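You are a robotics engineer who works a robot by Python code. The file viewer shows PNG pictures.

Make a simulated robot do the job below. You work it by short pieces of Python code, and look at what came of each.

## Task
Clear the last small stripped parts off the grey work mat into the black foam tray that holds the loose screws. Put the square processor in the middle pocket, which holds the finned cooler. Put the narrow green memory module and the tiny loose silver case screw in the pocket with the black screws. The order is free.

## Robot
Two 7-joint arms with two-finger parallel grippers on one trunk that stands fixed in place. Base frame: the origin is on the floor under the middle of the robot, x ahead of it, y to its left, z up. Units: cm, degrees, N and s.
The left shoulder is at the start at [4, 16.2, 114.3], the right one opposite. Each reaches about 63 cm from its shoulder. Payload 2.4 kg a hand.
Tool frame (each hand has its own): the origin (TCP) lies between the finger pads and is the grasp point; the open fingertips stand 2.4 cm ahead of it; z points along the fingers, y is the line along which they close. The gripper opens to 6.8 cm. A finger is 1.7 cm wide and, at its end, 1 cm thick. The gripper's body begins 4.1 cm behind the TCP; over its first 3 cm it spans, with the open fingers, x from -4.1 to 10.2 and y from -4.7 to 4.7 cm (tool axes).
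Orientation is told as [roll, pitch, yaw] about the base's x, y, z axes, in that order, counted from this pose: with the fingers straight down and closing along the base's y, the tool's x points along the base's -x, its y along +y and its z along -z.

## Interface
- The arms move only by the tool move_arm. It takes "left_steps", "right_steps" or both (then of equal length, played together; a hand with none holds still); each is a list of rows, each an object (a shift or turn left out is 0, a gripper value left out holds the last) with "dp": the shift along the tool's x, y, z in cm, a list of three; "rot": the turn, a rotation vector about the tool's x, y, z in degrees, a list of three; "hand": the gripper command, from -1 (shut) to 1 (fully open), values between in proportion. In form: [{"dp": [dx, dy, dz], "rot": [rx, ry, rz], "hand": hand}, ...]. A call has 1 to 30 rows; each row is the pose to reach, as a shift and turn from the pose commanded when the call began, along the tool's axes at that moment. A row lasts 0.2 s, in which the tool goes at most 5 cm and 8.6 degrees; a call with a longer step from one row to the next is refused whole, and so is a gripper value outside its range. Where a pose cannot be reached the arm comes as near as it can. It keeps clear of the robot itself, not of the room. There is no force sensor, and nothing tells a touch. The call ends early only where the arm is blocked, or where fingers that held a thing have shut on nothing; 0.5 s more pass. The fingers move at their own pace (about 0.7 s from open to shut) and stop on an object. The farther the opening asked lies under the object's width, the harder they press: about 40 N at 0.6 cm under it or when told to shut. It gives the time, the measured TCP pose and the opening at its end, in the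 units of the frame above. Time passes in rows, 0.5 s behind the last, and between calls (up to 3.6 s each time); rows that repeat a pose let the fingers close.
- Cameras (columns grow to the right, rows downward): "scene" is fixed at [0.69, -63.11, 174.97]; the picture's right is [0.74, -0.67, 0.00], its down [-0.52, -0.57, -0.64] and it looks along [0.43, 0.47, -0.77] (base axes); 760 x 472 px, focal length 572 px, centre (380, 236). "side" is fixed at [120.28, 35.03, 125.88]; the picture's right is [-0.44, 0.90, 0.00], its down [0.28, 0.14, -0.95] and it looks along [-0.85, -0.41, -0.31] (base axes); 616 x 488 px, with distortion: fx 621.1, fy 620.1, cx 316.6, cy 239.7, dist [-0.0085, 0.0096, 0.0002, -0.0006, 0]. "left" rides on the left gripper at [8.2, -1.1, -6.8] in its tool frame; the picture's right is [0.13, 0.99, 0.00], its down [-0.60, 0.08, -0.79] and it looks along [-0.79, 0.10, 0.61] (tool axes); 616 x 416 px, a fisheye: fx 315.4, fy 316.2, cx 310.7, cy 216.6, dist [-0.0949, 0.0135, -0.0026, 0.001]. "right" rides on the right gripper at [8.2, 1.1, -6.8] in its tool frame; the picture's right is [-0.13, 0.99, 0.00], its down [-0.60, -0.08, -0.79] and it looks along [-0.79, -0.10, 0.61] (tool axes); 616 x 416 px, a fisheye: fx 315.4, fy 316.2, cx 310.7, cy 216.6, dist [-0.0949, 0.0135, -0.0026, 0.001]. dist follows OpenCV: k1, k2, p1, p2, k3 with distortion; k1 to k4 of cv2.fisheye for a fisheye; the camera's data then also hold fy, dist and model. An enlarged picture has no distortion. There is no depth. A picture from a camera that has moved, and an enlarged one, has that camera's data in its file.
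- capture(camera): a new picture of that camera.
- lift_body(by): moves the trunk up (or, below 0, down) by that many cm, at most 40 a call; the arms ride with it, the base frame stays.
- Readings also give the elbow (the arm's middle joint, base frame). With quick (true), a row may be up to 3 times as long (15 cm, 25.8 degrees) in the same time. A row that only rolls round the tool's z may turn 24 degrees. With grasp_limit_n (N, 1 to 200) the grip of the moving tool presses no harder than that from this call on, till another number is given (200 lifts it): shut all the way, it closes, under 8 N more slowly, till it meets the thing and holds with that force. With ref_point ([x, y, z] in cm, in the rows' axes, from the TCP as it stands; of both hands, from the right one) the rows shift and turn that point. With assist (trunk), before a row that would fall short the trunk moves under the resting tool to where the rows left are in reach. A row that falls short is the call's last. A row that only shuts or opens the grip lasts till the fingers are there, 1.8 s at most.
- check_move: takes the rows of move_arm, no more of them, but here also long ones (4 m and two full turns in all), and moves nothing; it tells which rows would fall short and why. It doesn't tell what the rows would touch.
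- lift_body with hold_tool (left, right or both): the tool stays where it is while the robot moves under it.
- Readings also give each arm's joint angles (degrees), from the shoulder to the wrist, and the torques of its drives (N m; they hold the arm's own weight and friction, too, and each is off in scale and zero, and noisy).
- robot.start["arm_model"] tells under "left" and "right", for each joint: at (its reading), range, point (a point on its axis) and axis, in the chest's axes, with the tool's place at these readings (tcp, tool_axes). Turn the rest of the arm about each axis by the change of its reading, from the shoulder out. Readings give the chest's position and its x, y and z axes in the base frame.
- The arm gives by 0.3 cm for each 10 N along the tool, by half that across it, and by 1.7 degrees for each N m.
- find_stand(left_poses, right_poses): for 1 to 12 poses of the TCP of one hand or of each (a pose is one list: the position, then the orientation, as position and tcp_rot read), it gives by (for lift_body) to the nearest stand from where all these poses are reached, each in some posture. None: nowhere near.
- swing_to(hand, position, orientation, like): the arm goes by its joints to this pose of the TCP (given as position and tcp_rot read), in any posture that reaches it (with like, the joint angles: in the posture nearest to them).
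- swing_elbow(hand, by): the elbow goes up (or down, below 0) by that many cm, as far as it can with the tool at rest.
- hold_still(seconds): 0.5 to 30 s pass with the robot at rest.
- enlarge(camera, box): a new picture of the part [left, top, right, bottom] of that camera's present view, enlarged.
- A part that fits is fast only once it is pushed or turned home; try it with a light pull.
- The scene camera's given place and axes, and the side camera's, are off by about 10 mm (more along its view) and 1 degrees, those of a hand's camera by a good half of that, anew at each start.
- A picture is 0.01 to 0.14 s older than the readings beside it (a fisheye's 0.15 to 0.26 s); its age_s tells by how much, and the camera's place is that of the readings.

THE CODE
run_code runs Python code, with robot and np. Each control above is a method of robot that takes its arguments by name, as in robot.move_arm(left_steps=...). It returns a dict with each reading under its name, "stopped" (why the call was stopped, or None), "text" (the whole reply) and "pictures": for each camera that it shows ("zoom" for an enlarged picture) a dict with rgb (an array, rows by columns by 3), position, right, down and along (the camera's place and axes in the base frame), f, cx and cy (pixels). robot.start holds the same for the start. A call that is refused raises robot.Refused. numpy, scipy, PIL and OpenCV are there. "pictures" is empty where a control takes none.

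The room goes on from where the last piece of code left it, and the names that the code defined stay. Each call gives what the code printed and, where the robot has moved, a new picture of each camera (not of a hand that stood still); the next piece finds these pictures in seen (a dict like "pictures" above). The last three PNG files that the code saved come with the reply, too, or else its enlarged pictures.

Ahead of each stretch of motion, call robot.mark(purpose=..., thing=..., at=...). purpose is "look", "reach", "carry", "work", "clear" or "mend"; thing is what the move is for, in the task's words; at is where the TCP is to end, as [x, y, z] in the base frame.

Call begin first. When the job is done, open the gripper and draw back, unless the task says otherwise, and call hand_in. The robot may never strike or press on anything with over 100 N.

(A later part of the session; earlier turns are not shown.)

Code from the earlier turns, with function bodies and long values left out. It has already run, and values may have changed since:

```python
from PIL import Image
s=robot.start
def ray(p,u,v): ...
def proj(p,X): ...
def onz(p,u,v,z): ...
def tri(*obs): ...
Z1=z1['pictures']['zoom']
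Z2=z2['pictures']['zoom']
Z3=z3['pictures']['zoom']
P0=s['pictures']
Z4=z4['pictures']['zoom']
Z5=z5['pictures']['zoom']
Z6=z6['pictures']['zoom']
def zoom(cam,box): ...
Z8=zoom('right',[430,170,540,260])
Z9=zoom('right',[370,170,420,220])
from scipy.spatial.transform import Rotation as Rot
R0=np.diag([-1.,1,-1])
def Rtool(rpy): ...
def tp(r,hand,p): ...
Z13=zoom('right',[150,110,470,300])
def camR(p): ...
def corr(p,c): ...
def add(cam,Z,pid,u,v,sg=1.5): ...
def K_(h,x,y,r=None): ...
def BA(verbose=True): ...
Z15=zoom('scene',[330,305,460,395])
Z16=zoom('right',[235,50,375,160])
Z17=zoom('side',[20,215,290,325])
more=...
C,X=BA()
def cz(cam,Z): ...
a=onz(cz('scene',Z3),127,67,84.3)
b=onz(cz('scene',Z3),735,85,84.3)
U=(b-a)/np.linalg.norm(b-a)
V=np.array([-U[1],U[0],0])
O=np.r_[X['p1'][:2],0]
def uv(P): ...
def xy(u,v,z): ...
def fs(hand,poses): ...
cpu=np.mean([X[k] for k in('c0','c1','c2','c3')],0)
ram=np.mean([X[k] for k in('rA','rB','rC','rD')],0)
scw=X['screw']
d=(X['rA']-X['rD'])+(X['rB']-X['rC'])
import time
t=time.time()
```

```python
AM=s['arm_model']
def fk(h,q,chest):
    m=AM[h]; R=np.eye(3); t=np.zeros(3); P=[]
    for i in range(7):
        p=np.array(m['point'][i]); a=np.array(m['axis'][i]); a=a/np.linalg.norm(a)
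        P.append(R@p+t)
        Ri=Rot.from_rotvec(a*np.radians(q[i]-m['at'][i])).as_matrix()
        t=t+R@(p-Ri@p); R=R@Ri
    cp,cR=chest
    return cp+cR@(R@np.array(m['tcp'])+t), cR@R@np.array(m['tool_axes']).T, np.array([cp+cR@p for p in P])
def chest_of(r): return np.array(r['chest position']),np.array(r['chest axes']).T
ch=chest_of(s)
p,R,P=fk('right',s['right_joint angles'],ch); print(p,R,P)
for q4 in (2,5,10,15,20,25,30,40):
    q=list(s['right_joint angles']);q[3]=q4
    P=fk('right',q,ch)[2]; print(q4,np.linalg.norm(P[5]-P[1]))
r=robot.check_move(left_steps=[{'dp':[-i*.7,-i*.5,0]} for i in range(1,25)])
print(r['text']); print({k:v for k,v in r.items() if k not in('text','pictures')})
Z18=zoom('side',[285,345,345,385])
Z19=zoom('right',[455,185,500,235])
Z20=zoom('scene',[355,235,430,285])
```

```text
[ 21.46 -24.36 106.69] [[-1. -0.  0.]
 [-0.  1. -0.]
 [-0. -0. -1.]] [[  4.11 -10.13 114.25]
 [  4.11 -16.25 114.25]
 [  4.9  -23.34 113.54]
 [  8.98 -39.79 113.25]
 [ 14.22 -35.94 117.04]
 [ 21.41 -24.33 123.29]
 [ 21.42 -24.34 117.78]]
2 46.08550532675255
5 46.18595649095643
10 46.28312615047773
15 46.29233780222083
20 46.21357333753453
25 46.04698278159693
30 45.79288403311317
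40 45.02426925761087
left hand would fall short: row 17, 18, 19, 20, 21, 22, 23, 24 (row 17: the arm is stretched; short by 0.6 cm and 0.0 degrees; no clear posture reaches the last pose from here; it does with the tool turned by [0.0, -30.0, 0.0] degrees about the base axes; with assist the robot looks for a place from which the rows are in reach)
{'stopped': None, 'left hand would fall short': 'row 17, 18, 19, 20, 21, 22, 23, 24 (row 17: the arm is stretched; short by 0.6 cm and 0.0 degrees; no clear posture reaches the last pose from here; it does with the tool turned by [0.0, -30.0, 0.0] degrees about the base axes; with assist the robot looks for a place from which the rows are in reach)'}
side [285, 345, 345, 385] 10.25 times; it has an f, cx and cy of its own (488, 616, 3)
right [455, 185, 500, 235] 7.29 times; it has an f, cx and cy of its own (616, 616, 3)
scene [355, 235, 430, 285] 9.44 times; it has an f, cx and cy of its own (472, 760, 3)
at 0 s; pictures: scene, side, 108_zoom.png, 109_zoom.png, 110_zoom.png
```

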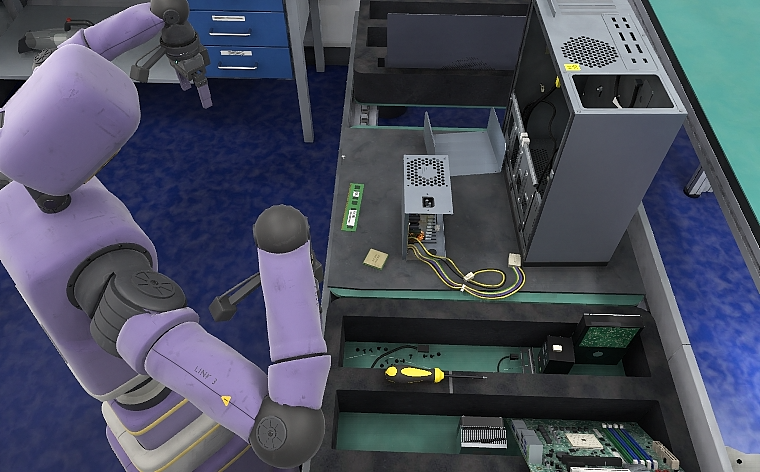

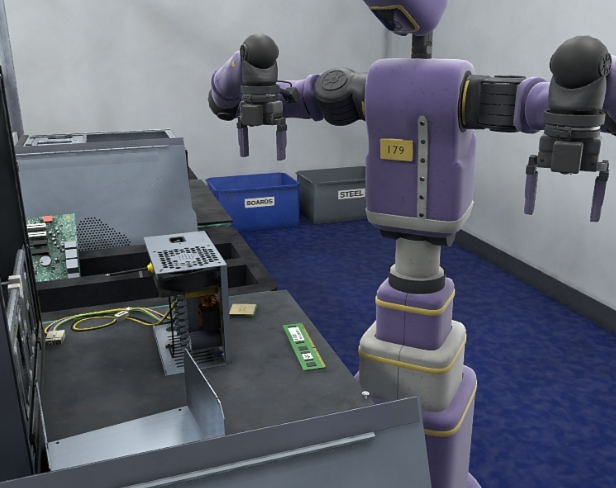

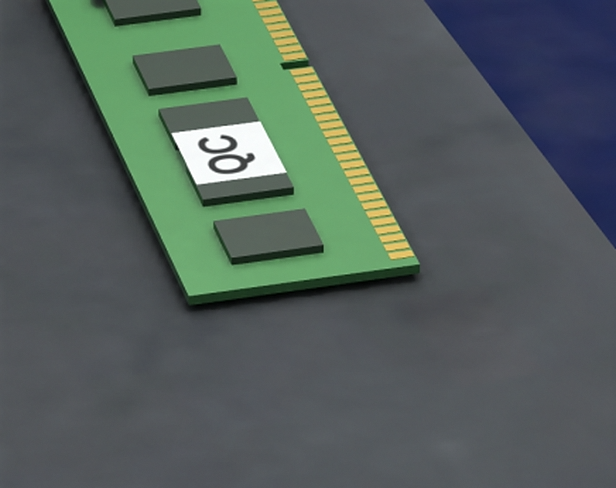

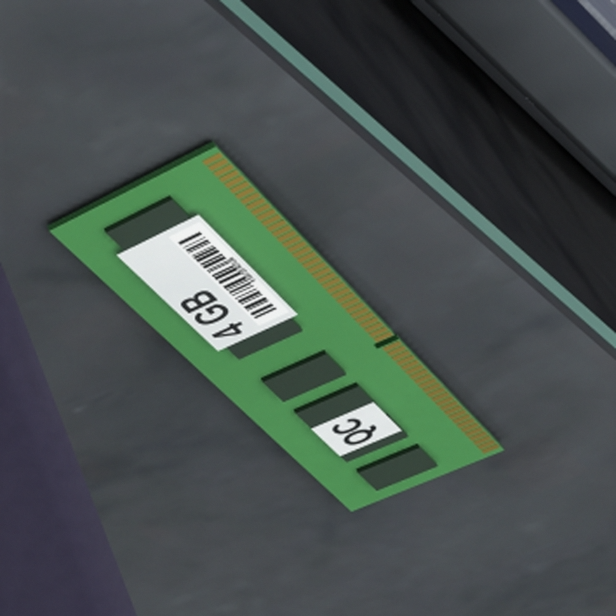

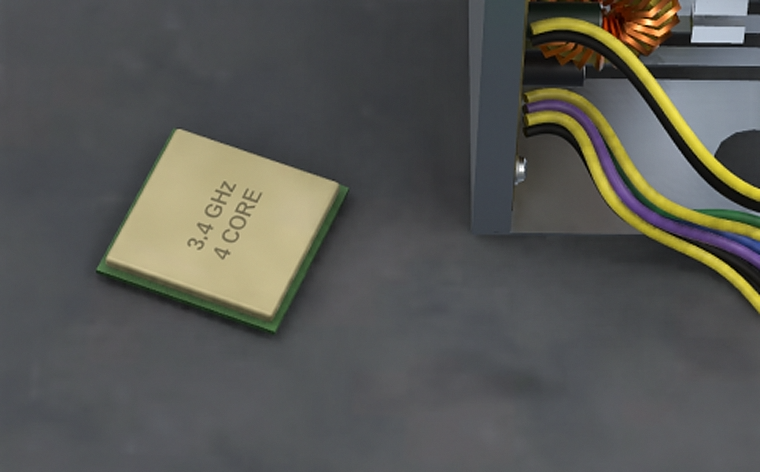

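```python
from scipy.spatial.transform import Slerp
from scipy.ndimage import gaussian_filter1d
print('psu base',uv(onz(cz('scene',Z20),472,234,84.95)))
print('cooler',uv(onz(cz('scene',Z3),422,362,74.1)),uv(onz(cz('right',Z6),245,355,74.1)))
ST={'r':s}
def cur(): r=ST['r']; return np.array(r['right_position'],float),Rtool(r['right_tcp_rot'])
def hv(w): return float(np.clip(w/3.4-1,-1,1))
def plan(wps,step=3.5,astep=7.0,smooth=1.0,start=None,nmin=2):
    """wps: list of (pos,R). Returns absolute poses, one a row, corners rounded, eased ends."""
    p0,R0_=start or cur()
    Ps=[p0]+[np.array(w[0],float) for w in wps]; Rs=Rot.from_matrix([R0_]+[w[1] for w in wps])
    L=[0]
    for i in range(len(wps)):
        L.append(L[-1]+max(np.linalg.norm(Ps[i+1]-Ps[i])/step,np.degrees((Rs[i].inv()*Rs[i+1]).magnitude())/astep,1e-3))
    N=600; t=np.linspace(0,L[-1],N)
    P=np.stack([np.interp(t,L,[p[k] for p in Ps]) for k in range(3)],1)
    Q=Slerp(L,Rs)(t).as_quat()
    for i in range(1,N):
        if Q[i]@Q[i-1]<0: Q[i]*=-1
    A=np.c_[P,Q]
    if len(wps)>1 and smooth>0:
        E=np.r_[2*A[0]-A[:0:-1],A,2*A[-1]-A[-2::-1]]
        A=gaussian_filter1d(E,smooth*0.5*N/L[-1],axis=0)[N-1:2*N-1]
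    ramp=min(2.0,L[-1]); n=max(nmin,int(np.ceil(L[-1]+ramp)))
    k=np.arange(n)+.5; v=np.minimum(1,np.minimum(k,n-k)/max(ramp,1)); ss=np.cumsum(v)/v.sum()
    idx=np.round(ss*(N-1)).astype(int)
    return [(A[i,:3],Rot.from_quat(A[i,3:]).as_matrix()) for i in idx]
def rows_of(poses,hand=None,start=None):
    p0,R0_=start or cur(); rows=[]
    for i,(p,R) in enumerate(poses):
        row={'dp':[float(v) for v in R0_.T@(p-p0)],'rot':[float(v) for v in np.degrees(Rot.from_matrix(R0_.T@R).as_rotvec())]}
        if hand is not None:
            h=hand(i,len(poses)) if callable(hand) else hand
            if h is not None: row['hand']=h
        rows.append(row)
    return rows
def show(r):
    ST['r']=r
    print({k:r[k] for k in('stopped','time','right_position','right_tcp_rot','right_gripper_width','right_joint angles','right_joint torques','right_elbow','chest position') if k in r},'uv',uv(r['right_position']))
def go(poses,hand=None,**kw):
    r=robot.move_arm(right_steps=rows_of(poses,hand),**kw); show(r); return r
def chk(poses): print(len(poses),robot.check_move(right_steps=rows_of(poses))['text'])
def fl(p): return [round(float(v),2) for v in p]
robot.mark(purpose='reach',thing='square processor',at=fl([cpu[0],cpu[1],87.4]))
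r=robot.lift_body(by=-13); show(r); print(r['chest axes'],r['left_position'])
Rc=Rtool([0,0,24.9])
pl=plan([(np.r_[cpu[:2],91.5],Rc)])
chk(pl)
```

```text
psu base [10.84 12.6  84.95]
cooler [ 21.08 -16.79  74.1 ] [ 21.25 -22.19  74.1 ]
{'stopped': None, 'time': 2.2, 'right_position': [22.17, -24.4, 93.35], 'right_tcp_rot': [0.2, 1.4, 0.2], 'right_gripper_width': 6.8, 'right_joint angles': [49.3, 88.7, -11.0, 141.7, 114.0, -108.8, 56.3], 'right_joint torques': [2.68, 3.6, 2.22, -1.21, 0.03, -0.03, -0.03], 'right_elbow': [8.63, -40.22, 102.12], 'chest position': [4.32, -0.03, 101.54]} uv [ -4.21 -11.68  93.35]
[[0.986, 0.0, -0.1667], [0.0, 1.0, 0.0], [0.1667, 0.0, 0.986]] [38.12, 29.59, 93.27]
10 every row is in reach
at 2 s; pictures: scene, right, left, side
```

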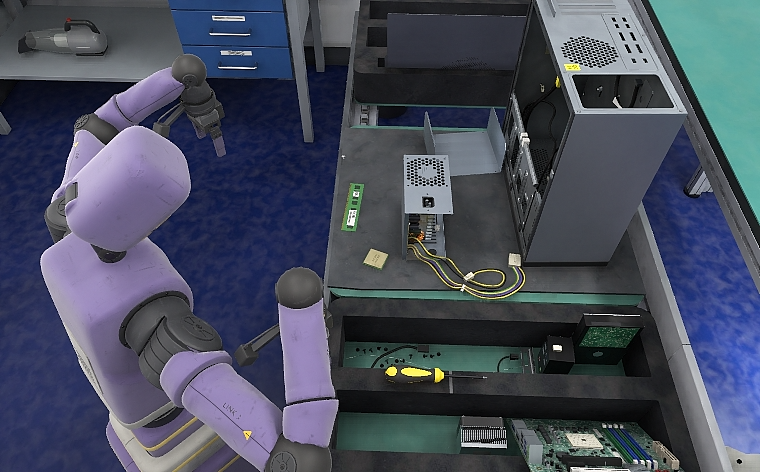

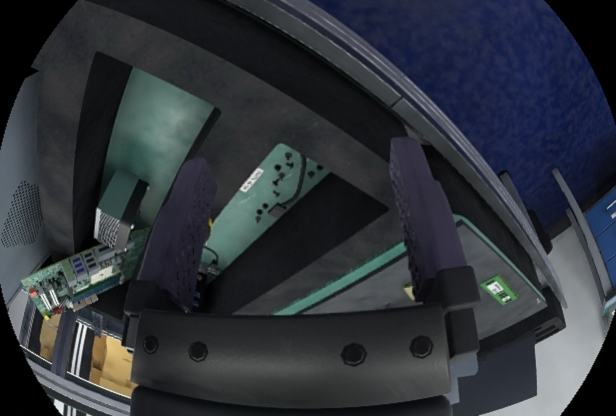

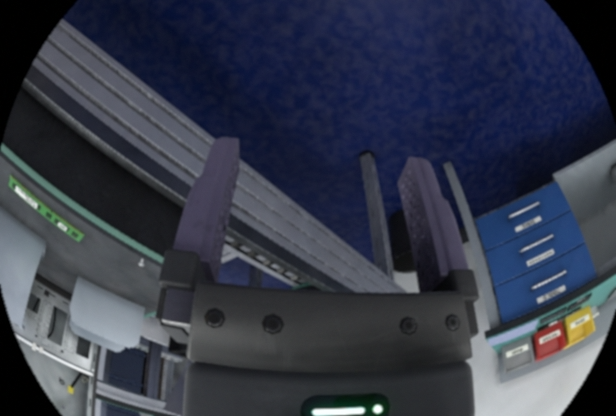

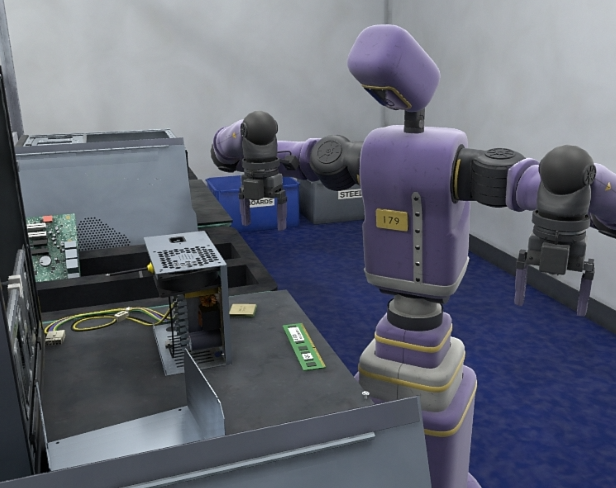

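```python
S1=dict(seen); r1=ST['r']
Z21=zoom('right',[465,260,555,320]); Z22=zoom('right',[200,130,340,280]); Z23=zoom('left',[110,235,170,290])
d1=np.array([np.cos(np.radians(24.9)),np.sin(np.radians(24.9)),0])
pl=plan([(np.r_[cpu[:2],91.0]-0.6*d1,Rc)])
r=go(pl,hand=hv(5.4))
Z24=zoom('right',[200,40,420,220]); Z25=zoom('side',[195,230,295,330]); Z26=zoom('scene',[330,170,450,280])
```

```text
right [465, 260, 555, 320] 3.17 times; it has an f, cx and cy of its own (616, 616, 3)
right [200, 130, 340, 280] 3.79 times; it has an f, cx and cy of its own (616, 616, 3)
left [110, 235, 170, 290] 6.19 times; it has an f, cx and cy of its own (616, 616, 3)
{'stopped': None, 'time': 4.7, 'right_position': [45.51, -14.43, 90.69], 'right_tcp_rot': [-0.3, 0.5, 24.6], 'right_gripper_width': 5.41, 'right_joint angles': [103.5, 32.9, -81.3, 75.4, 90.2, -101.8, 18.0], 'right_joint torques': [9.45, -0.01, 3.61, 0.24, 0.01, 0.01, -0.02], 'right_elbow': [27.57, -27.05, 103.2], 'chest position': [4.67, 0.06, 101.38]} uv [ 5.33 11.84 90.69]
right [200, 40, 420, 220] 2.25 times; it has an f, cx and cy of its own (616, 616, 3)
side [195, 230, 295, 330] 4.87 times; it has an f, cx and cy of its own (488, 616, 3)
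scene [330, 170, 450, 280] 4.29 times; it has an f, cx and cy of its own (472, 760, 3)
at 5 s; pictures: scene, right, side, 119_zoom.png, 120_zoom.png, 121_zoom.png
```

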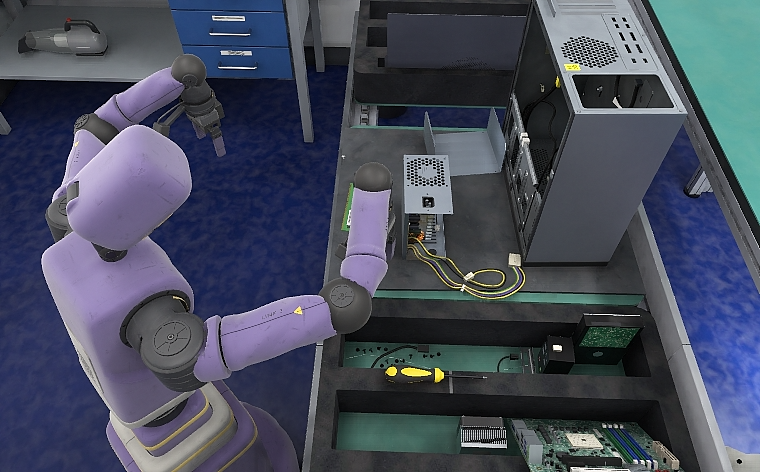

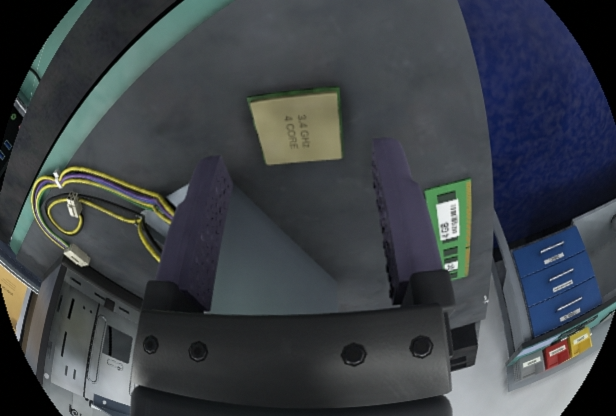

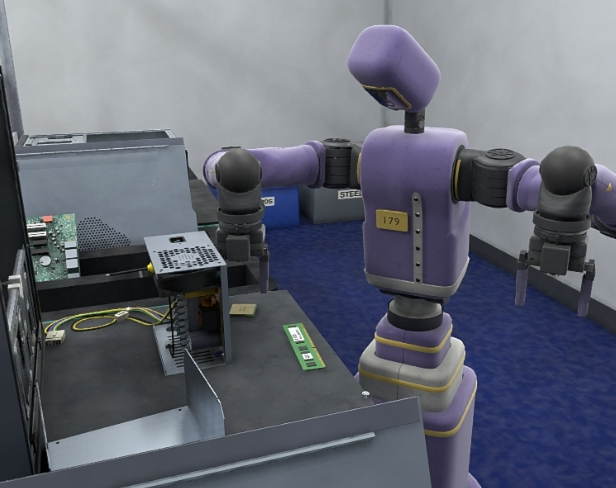

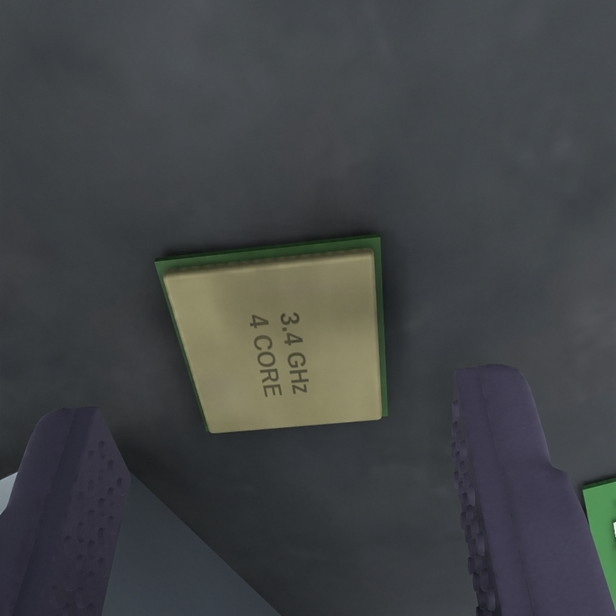

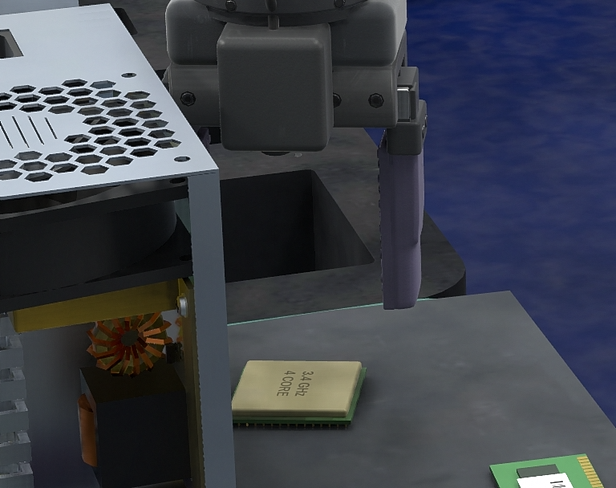

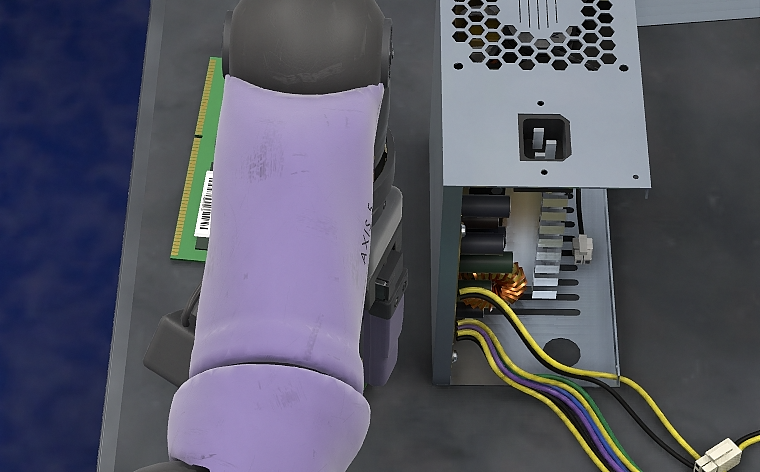

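```python
r2=ST['r']; S2=dict(seen)
for k,uvp in dict(c0=(381,418),c1=(210,431),c2=(166,277),c3=(372,254)).items():
    print(k,proj(cz('right',Z24),X[k]),uvp); add('right',Z24,k,*uvp,3)
add('right',Z24,'rC',583,491,3)
add('right',Z24,K_('right',.85,-2.8,r2),99,407,3);add('right',Z24,K_('right',-.85,-2.8,r2),131,473,3);add('right',Z24,K_('right',.85,2.8,r2),456,369,3)
add('side',Z25,K_('right',-.85,2.8,r2),384,309,2)
for k,l in {'pc2':[('right',Z24,155,262),('scene',Z20,276,331),('right',Z9,226,289)],'pc3':[('right',Z24,381,238),('scene',Z20,97,269),('side',Z5,398,199)],'pc0':[('right',Z24,388,416),('side',Z5,368,302)]}.items():
    for c,Z,u,v in l: add(c,Z,k,u,v,3)
C,X=BA()
print(np.linalg.norm(X['pc2']-X['pc3']),np.linalg.norm(X['pc0']-X['pc3']))
for z in (85.0,85.1,85.2,85.3,85.4):
    a,b,c=[onz(cz('right',Z24),*p,z) for p in((155,262),(381,238),(388,416))]; print(z,np.linalg.norm(a-b),np.linalg.norm(c-b),(a+c)/2)
Z27=zoom('right',[400,160,510,320])
```

```text
c0 [382.92 412.1 ] (381, 418)
c1 [214.49 427.53] (210, 431)
c2 [164.91 269.86] (166, 277)
c3 [373.57 244.26] (372, 254)
   right ('K', (np.float64(22.68775326293633), np.float64(-27.882709184387394), np.float64(104.27315983536887))) [2.65 5.02]
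   right m1 [0.74 2.38]
   right ('K', (np.float64(45.88905392190537), np.float64(-17.34974222993666), np.float64(88.31220197766659))) [-6.24 -9.61]
   right ('K', (np.float64(43.55768079030575), np.float64(-12.258196330862567), np.float64(88.28288169667961))) [-2.05 -6.34]
cost 23.91804731476543 b [ 2.07  1.59  2.89 -5.04]
scene [ 0.08  0.21 -0.73 -0.46  0.85  0.33] [0.37 0.43 0.23 0.22 0.19 0.09]
side [ 0.02 -0.24 -0.33 -0.11 -0.28  0.34] [0.23 0.25 0.15 0.14 0.13 0.12]
left [-0.42  0.07 -0.6  -0.5  -0.55 -0.07] [0.03 0.05 0.08 0.23 0.12 0.12]
right [ 0.47 -0.17  0.53  0.14 -0.02 -0.39] [0.02 0.04 0.07 0.12 0.07 0.13]
c0 [ 47.08 -11.85  85.55] [0.07 0.06 0.07]
c1 [ 48.59 -15.18  85.55] [0.07 0.06 0.07]
c2 [ 45.26 -16.69  85.53] [0.06 0.05 0.07]
c3 [ 43.72 -13.38  85.53] [0.06 0.05 0.07]
conn [ 65.66 -33.15  85.88] [0.21 0.16 0.18]
m1 [ 23.14 -29.34  84.17] [0.1  0.09 0.18]
m2 [ 16.22 -36.33  84.17] [0.09 0.09 0.16]
p1 [ 33.39 -19.12  84.15] [0.1  0.06 0.14]
p2 [ 26.19 -26.38  84.12] [0.08 0.06 0.15]
pc0 [ 47.21 -11.63  85.28] [0.07 0.06 0.06]
pc2 [ 45.21 -16.94  85.26] [0.1  0.05 0.14]
pc3 [ 43.54 -13.29  85.26] [0.06 0.05 0.06]
psuA [60.37 -6.91 98.93] [0.18 0.15 0.14]
psuB [ 49.98 -17.82  98.91] [0.17 0.15 0.15]
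psuC [ 56.12 -23.73  98.98] [0.17 0.15 0.15]
psuD [ 66.61 -12.99  99.02] [0.19 0.16 0.14]
rA [56.23  4.77 85.21] [0.09 0.06 0.06]
rB [58.17  2.52 85.21] [0.09 0.07 0.06]
rC [48.  -6.2 85.2] [0.06 0.05 0.06]
rD [46.04 -3.94 85.2 ] [0.07 0.05 0.06]
s1 [ 44.92 -33.7   74.64] [0.17 0.1  0.28]
s2 [ 38.13 -25.91  74.53] [0.16 0.1  0.3 ]
s3 [ 35.2  -27.94  74.46] [0.15 0.09 0.3 ]
s4 [ 37.96 -29.15  74.44] [0.15 0.09 0.29]
sata [ 43.65 -30.77  74.84] [0.21 0.12 0.35]
scr [ 34.51 -23.71  73.81] [0.16 0.1  0.34]
screw [60.33 11.95 85.78] [0.09 0.06 0.07]
sdcap [ 31.4  -34.11  86.86] [0.13 0.09 0.2 ]
sdtip [ 43.23 -45.38  84.89] [0.17 0.16 0.2 ]
speck [ 45.3  -34.3   75.16] [0.17 0.1  0.27]
4.019779522343712 4.018645984919779
85.0 4.092479410112314 4.105902271876702 [ 46.4  -14.23  85.  ]
85.1 4.058436465375631 4.071747670196761 [ 46.33 -14.25  85.1 ]
85.2 4.024393520638946 4.037593068516834 [ 46.25 -14.26  85.2 ]
85.3 3.9903505759022626 4.0034384668368945 [ 46.18 -14.28  85.3 ]
85.4 3.956307631165581 3.96928386515696 [ 46.11 -14.3   85.4 ]
right [400, 160, 510, 320] 3.01 times; it has an f, cx and cy of its own (616, 616, 3)
at 5 s; pictures: 123_zoom.png
```

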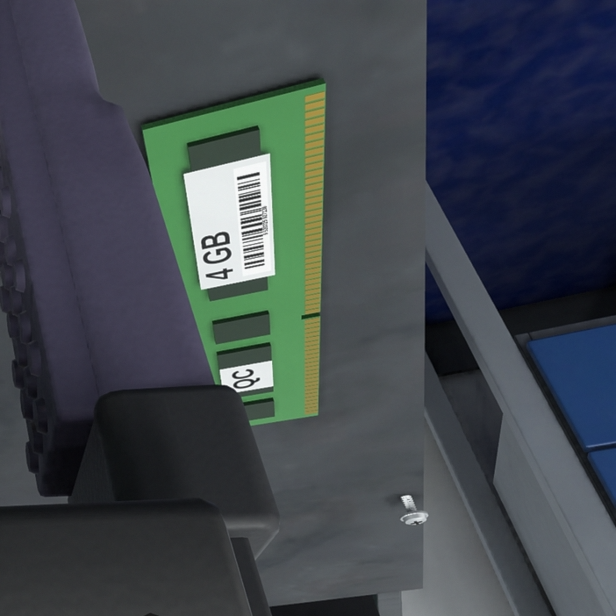

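```python
Rc=Rtool([0,0,24.6])
G=np.array([46.15,-14.29,87.43])
r=go(plan([(G,Rc)],step=1.5))
Z28=zoom('right',[200,80,420,260]); Z29=zoom('side',[215,280,285,335])
```

```text
{'stopped': None, 'time': 6.8, 'right_position': [46.23, -14.39, 87.59], 'right_tcp_rot': [0.2, -0.2, 24.7], 'right_gripper_width': 5.41, 'right_joint angles': [99.2, 33.3, -81.8, 75.3, 87.6, -97.2, 17.1], 'right_joint torques': [10.47, 0.46, 3.69, 0.34, 0.15, -0.1, 0.04], 'right_elbow': [27.35, -27.06, 101.59], 'chest position': [4.67, 0.05, 101.38]} uv [ 5.81 12.38 87.59]
right [200, 80, 420, 260] 2.41 times; it has an f, cx and cy of its own (616, 616, 3)
side [215, 280, 285, 335] 8.81 times; it has an f, cx and cy of its own (488, 616, 3)
at 7 s; pictures: scene, right, side, 125_zoom.png, 126_zoom.png
```

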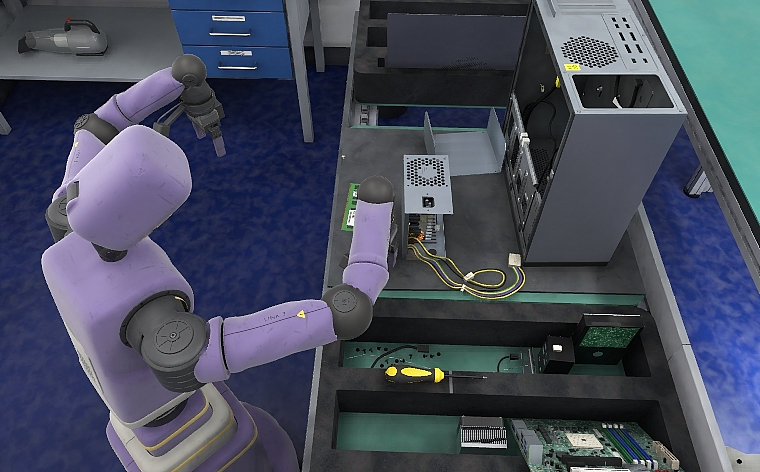

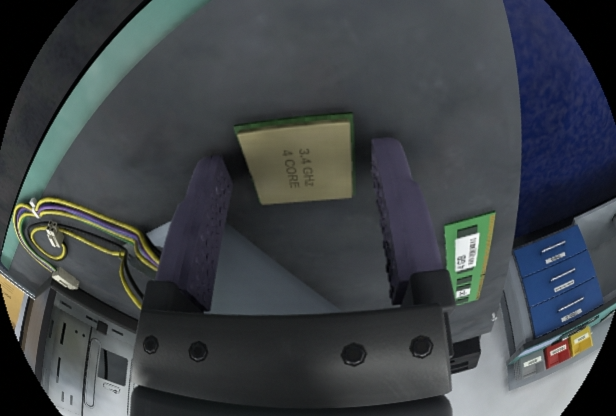

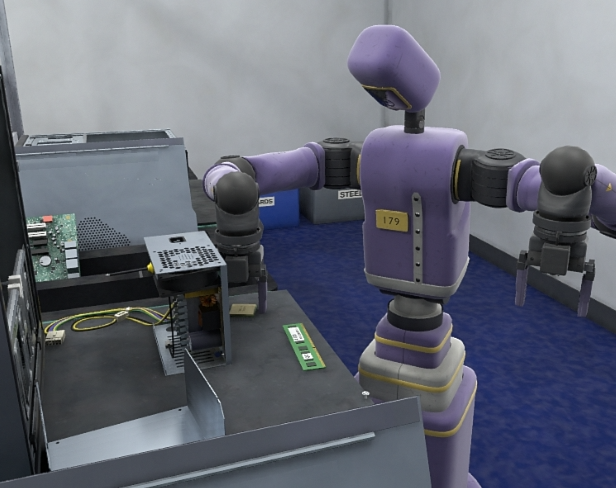

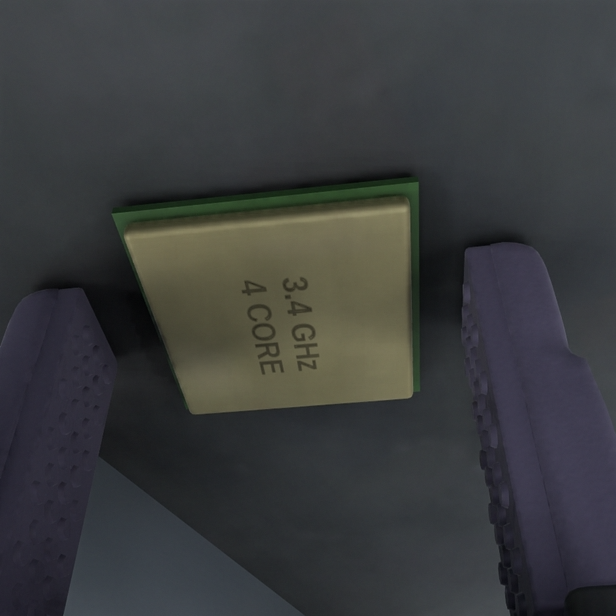

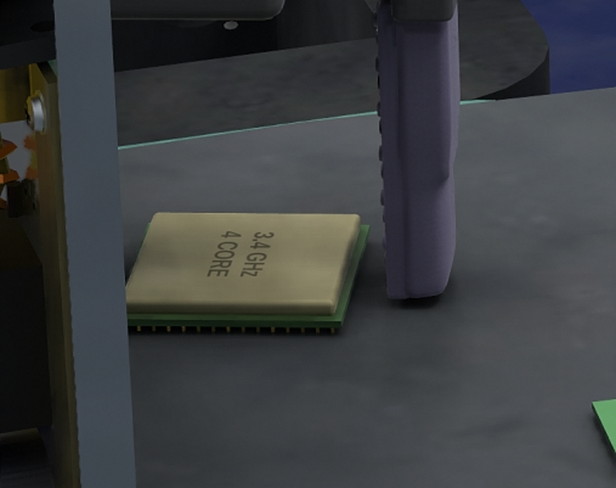

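```python
r3=ST['r']; Z30=zoom('right',[430,195,520,330])
r=robot.move_arm(right_steps=[{'dp':[0,0,.12],'hand':hv(4.8)},{'dp':[0,0,.12],'hand':-1}],grasp_limit_n=15); show(r)
rg_cpu=r
Z31=zoom('right',[200,80,420,260]); Z32=zoom('side',[215,280,285,335])
Rp=Rtool([0,0,-44.8])
pl=plan([(np.r_[cpu[:2],91.5]-.8*d1,Rc),(xy(5,5,94),Rtool([0,0,10])),(xy(11,-14,94),Rtool([0,0,-38])),(xy(14,-19.4,93.5),Rp),(xy(14,-19.4,87),Rp)])
chk(pl)
for p,R in pl: print(uv(p),Rot.from_matrix(R@R0.T).as_euler('xyz',degrees=True))
```

```text
right [430, 195, 520, 330] 3.40 times; it has an f, cx and cy of its own (616, 616, 3)
{'stopped': None, 'time': 8.7, 'right_position': [46.06, -14.44, 87.47], 'right_tcp_rot': [0.1, -0.4, 24.5], 'right_gripper_width': 3.91, 'right_joint angles': [99.0, 33.4, -81.7, 75.4, 87.5, -97.1, 17.2], 'right_joint torques': [8.76, 0.32, 2.95, 0.62, 0.21, -0.2, 0.02], 'right_elbow': [27.35, -27.06, 101.59], 'chest position': [4.68, 0.05, 101.38]} uv [ 5.73 12.22 87.47]
right [200, 80, 420, 260] 2.41 times; it has an f, cx and cy of its own (616, 616, 3)
side [215, 280, 285, 335] 8.81 times; it has an f, cx and cy of its own (488, 616, 3)
16 every row is in reach
[ 5.65 12.08 88.33] [ 0.08 -0.32 24.48]
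[ 5.42 11.41 90.6 ] [ 0.03 -0.1  23.72]
[ 5.21  9.06 92.44] [ 0.   -0.   18.89]
[ 5.14  6.05 93.52] [ 0.   -0.   12.22]
[ 5.61  3.16 93.97] [0.   0.   5.32]
[ 6.45  0.42 94.  ] [ 0.    0.   -1.58]
[ 7.31 -2.32 94.  ] [ 0.    0.   -8.49]
[ 8.17 -5.05 94.  ] [  0.     0.   -15.39]
[ 9.02 -7.72 94.  ] [  0.     0.   -22.13]
[  9.88 -10.45  94.  ] [  0.     0.   -29.03]
[ 10.81 -13.21  93.98] [  0.     0.   -35.67]
[ 12.18 -16.11  93.79] [  0.     0.   -40.59]
[ 13.56 -18.6   93.06] [  0.     0.   -43.79]
[ 13.99 -19.37  90.43] [  0.     0.   -44.77]
[ 14.   -19.4   87.88] [  0.    0.  -44.8]
[ 14.  -19.4  87. ] [  0.    0.  -44.8]
at 9 s; pictures: scene, right, side, 128_zoom.png, 130_zoom.png, 131_zoom.png
```

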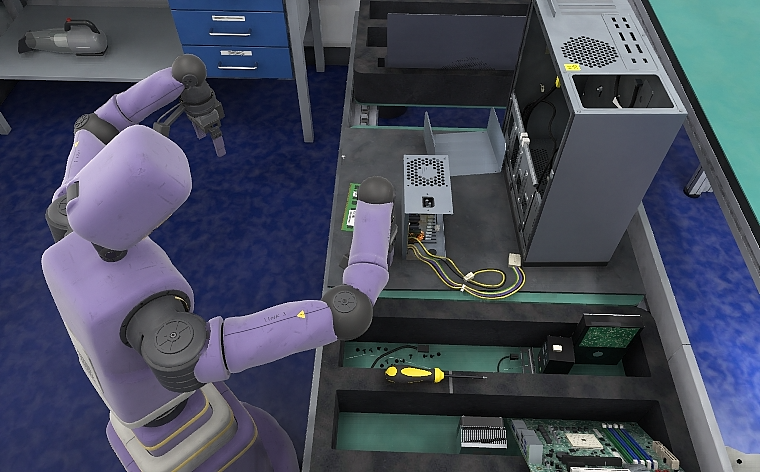

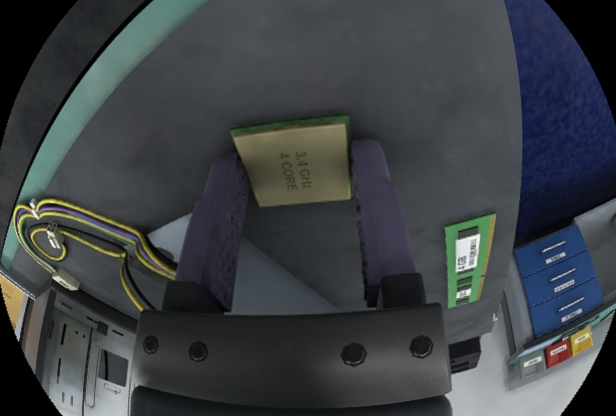

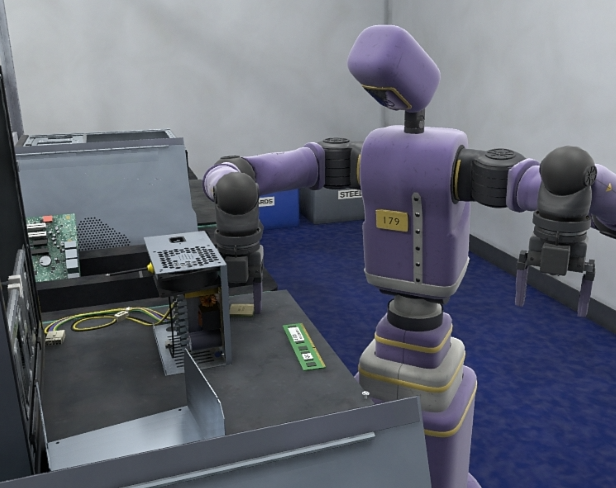

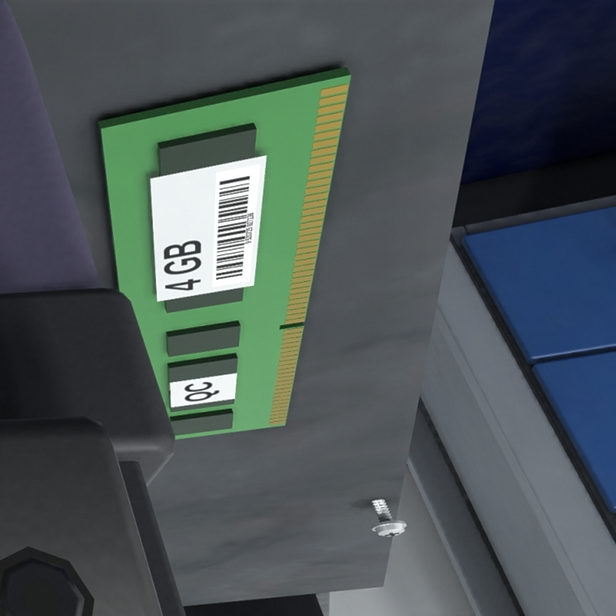

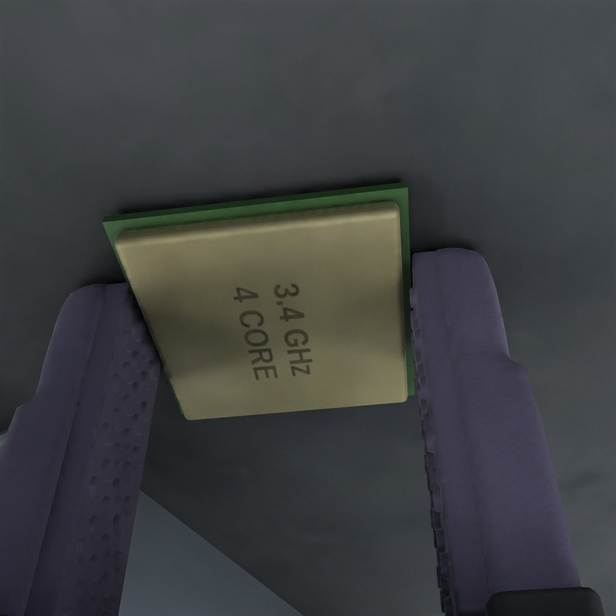

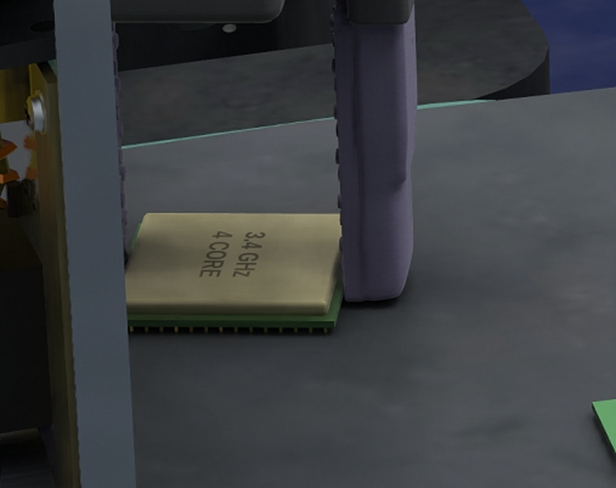

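```python
robot.mark(purpose='carry',thing='square processor',at=fl(xy(14,-19.4,76.6)))
pl=plan([(np.r_[cpu[:2],90.8]-.8*d1,Rc),(xy(5,5,92.5),Rtool([0,0,10])),(xy(11,-14,92.5),Rtool([0,0,-38])),(xy(14,-19.4,92.3),Rp),(xy(14,-19.4,84),Rp)],step=3.0,astep=6.5)
r=go(pl)
Z33=zoom('right',[100,0,520,300]); Z34=zoom('side',[130,170,290,310])
```

```text
{'stopped': 'stopped in row 18 (right hand): the held thing left the tool; the commanded pose is now the measured one', 'time': 13.2, 'right_position': [29.67, -42.69, 84.08], 'right_tcp_rot': [-0.1, 0.0, -44.6], 'right_gripper_width': 2.71, 'right_joint angles': [91.1, 93.6, -83.0, 94.0, 90.3, -88.5, 45.1], 'right_joint torques': [3.73, 1.54, 3.91, 0.08, 0.0, 0.07, 0.04], 'right_elbow': [6.96, -40.47, 101.38], 'chest position': [4.45, -0.0, 101.43]} uv [ 14.   -19.37  84.08]
right [100, 0, 520, 300] 0.80 times; it has an f, cx and cy of its own (616, 616, 3)
side [130, 170, 290, 310] 3.48 times; it has an f, cx and cy of its own (488, 616, 3)
at 15 s; pictures: scene, right, side, 135_zoom.png, 136_zoom.png
```

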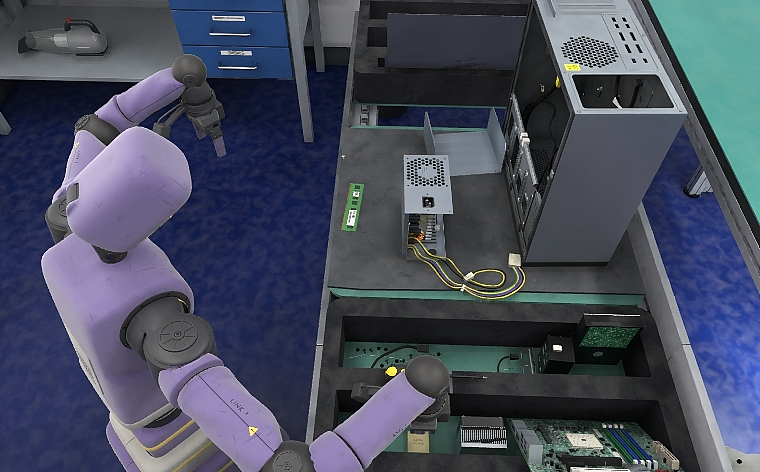

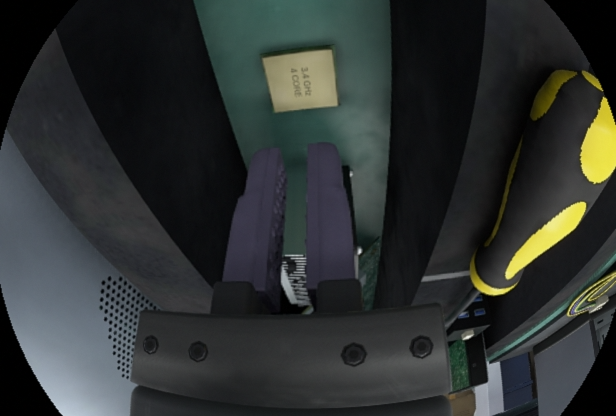

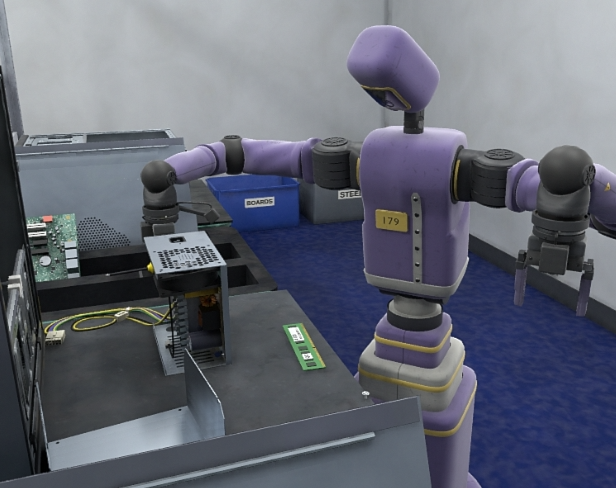

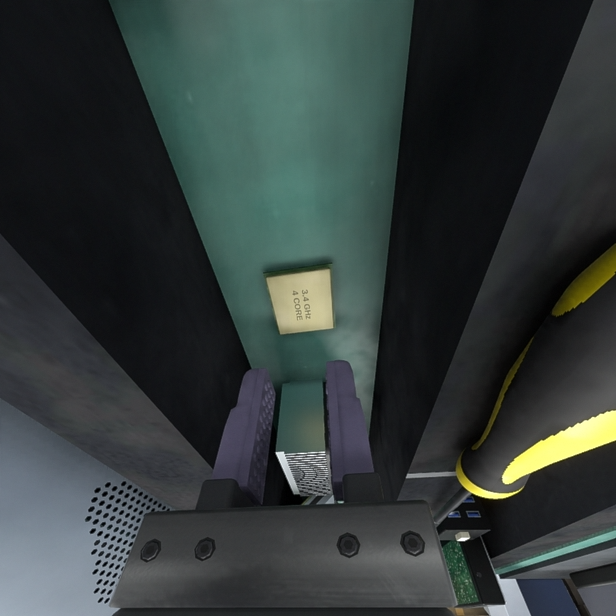

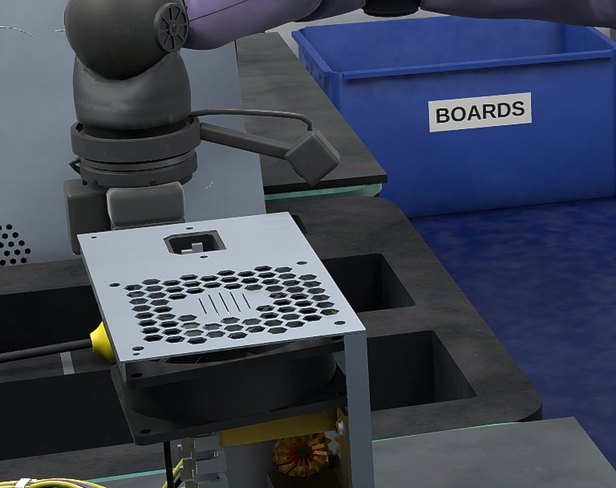

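```python
print(len(pl)); print([uv(p) for p,R in pl[-7:]])
print(r['text'])
Z35=zoom('right',[250,30,350,125]); Z36=zoom('right',[235,130,365,240]); Z37=zoom('scene',[385,410,465,465])
```

```text
18
[array([ 11.07, -13.87,  92.48]), array([ 12.33, -16.38,  92.41]), array([ 13.58, -18.65,  91.94]), array([ 13.98, -19.37,  89.84]), array([ 14. , -19.4,  86.9]), array([ 14. , -19.4,  84.7]), array([ 14. , -19.4,  84. ])]
time: 13.2
left_position: [37.98, 29.47, 93.19]
left_tcp_rot: [0.1, 0.0, 0.0]
left_gripper_width: 6.79
left_joint angles: [90.4, 63.6, -56.5, 93.5, 87.2, -115.4, 28.1]
left_joint torques: [7.64, 0.85, 3.1, 0.43, -0.01, -0.03, -0.03]
left_elbow: [18.44, 36.69, 100.58]
right_position: [29.67, -42.69, 84.08]
right_tcp_rot: [-0.1, 0.0, -44.6]
right_gripper_width: 2.71
right_joint angles: [91.1, 93.6, -83.0, 94.0, 90.3, -88.5, 45.1]
right_joint torques: [3.73, 1.54, 3.91, 0.08, 0.0, 0.07, 0.04]
right_elbow: [6.96, -40.47, 101.38]
right joints allow a turn about the tool's z of: [120.0, -210.0]
trunk travel left (down, up): [-22.7, 62.3]
chest position: [4.45, -0.0, 101.43]
chest axes: [[0.9858, 0.0001, -0.1681], [0.0, 1.0, 0.0007], [0.1681, -0.0007, 0.9858]]
stopped in row 18 (right hand): the held thing left the tool; the commanded pose is now the measured one
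right [250, 30, 350, 125] 4.71 times; it has an f, cx and cy of its own (616, 616, 3)
right [235, 130, 365, 240] 4.49 times; it has an f, cx and cy of its own (616, 616, 3)
scene [385, 410, 465, 465] 8.58 times; it has an f, cx and cy of its own (472, 760, 3)
at 15 s; pictures: 138_zoom.png, 139_zoom.png, 140_zoom.png
```

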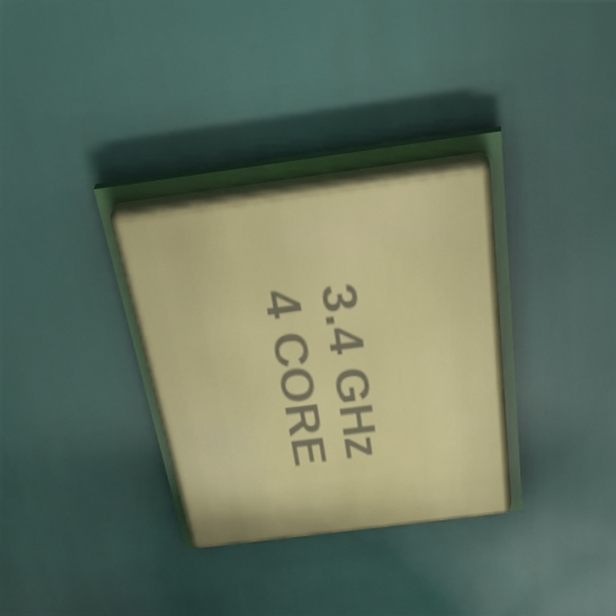

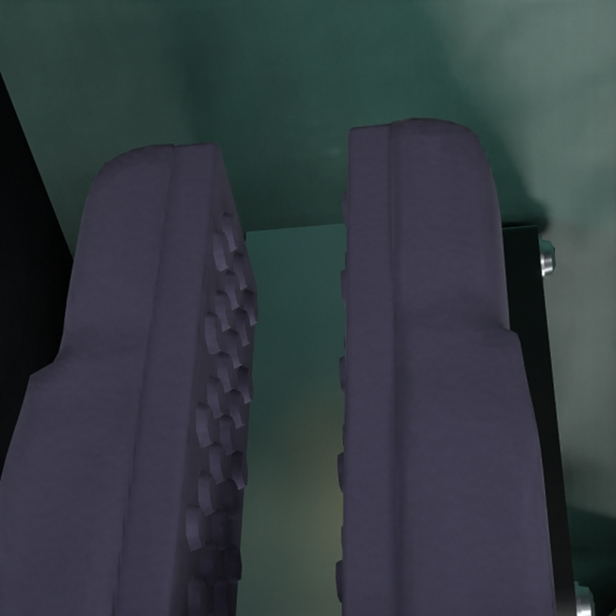

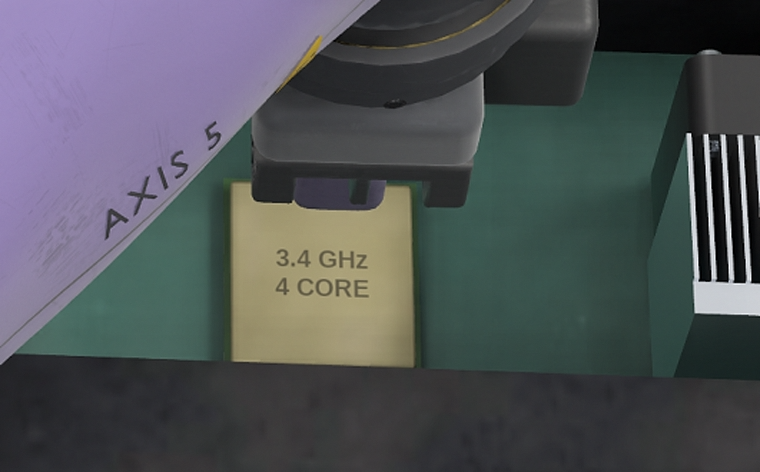

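```python
r4=ST['r']
for z in (74.0,74.3,74.6):
    a,b,c=[onz(cz('right',Z35),*p,z) for p in((95,189),(501,131),(523,509))]; print(z,np.linalg.norm(a-b),np.linalg.norm(c-b),uv((a+c)/2))
more={'rC':[('right',Z27,143,130),('right',Z30,101,128),('right',Z19,49,225)],'rD':[('right',Z27,326,85),('right',Z30,351,74),('right',Z19,216,146)],
'rA':[('right',Z27,318,415),('right',Z30,285,426),('right',Z19,504,450),('side',Z18,419,264)],'rB':[('right',Z19,352,511),('side',Z18,190,296)],
'screw':[('right',Z27,416,523),('right',Z30,390,534)],'screwb':[('right',Z27,406,497),('right',Z30,379,502),('side',Z4,264,250),('right',Z8,443,392)],
'matfar':[('right',Z8,535,461),('right',Z27,422,589),('right',Z30,384,586)],'matnear':[('side',Z2,245,29),('side',Z25,510,291),('right',Z13,510,178)]}
for k,l in more.items():
    for c,Z,u,v in l: add(c,Z,k,u,v,4)
C,X=BA(False)
for k in('pc0','c0','rA','rB','rC','rD','screw','screwb','matfar','matnear'): print(k,X[k],uv(X[k]))
# thickness of the module's board from the close view
pt=onz(cz('right',Z30),351,74,X['rD'][2])
for dz in(.1,.13,.2,.25): print(dz,proj(cz('right',Z30),pt-[0,0,dz]))
print('tray outer edge',uv(onz(cz('scene',Z3),300,25,84.15)),'mat edge',uv(onz(cz('scene',P0['scene']),400,290,85)))
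Image.fromarray(Z30['rgb'][50:150,250:380]).resize((910,700),Image.BICUBIC).save('a.png')
Image.fromarray(Z18['rgb'][220:330,160:440]).resize((1120,440),Image.BICUBIC).save('b.png')
Image.fromarray(Z23['rgb']).save('c.png')
```

```text
74.0 4.137420773141078 4.174168545880086 [ 14.42 -19.54  74.  ]
74.3 4.061170241761412 4.097240771997899 [ 14.27 -19.51  74.3 ]
74.6 3.984919710381741 4.0203129981157195 [ 14.12 -19.48  74.6 ]
pc0 [ 47.17 -11.62  85.3 ] [ 4.53 15.   85.3 ]
c0 [ 47.04 -11.85  85.57] [ 4.6  14.75 85.57]
rA [56.13  4.79 85.23] [-0.67 32.96 85.23]
rB [58.07  2.52 85.23] [ 2.3  32.72 85.23]
rC [47.92 -6.21 85.21] [ 1.24 19.37 85.21]
rD [45.96 -3.93 85.21] [-1.75 19.61 85.21]
screw [60.24 11.96 85.82] [-2.81 40.95 85.82]
screwb [60.31 12.04 85.03] [-2.82 41.05 85.03]
matfar [67.05 19.53 85.24] [-3.31 51.12 85.24]
matnear [ 35.18 -12.53  84.89] [-3.34  5.91 84.89]
0.1 [347.73  67.91]
0.13 [346.76  66.11]
0.2 [344.5   61.91]
0.25 [342.89  58.94]
tray outer edge [12.25  3.93 84.15] mat edge [10.48  5.47 85.  ]
at 15 s; pictures: a.png, b.png, c.png
```

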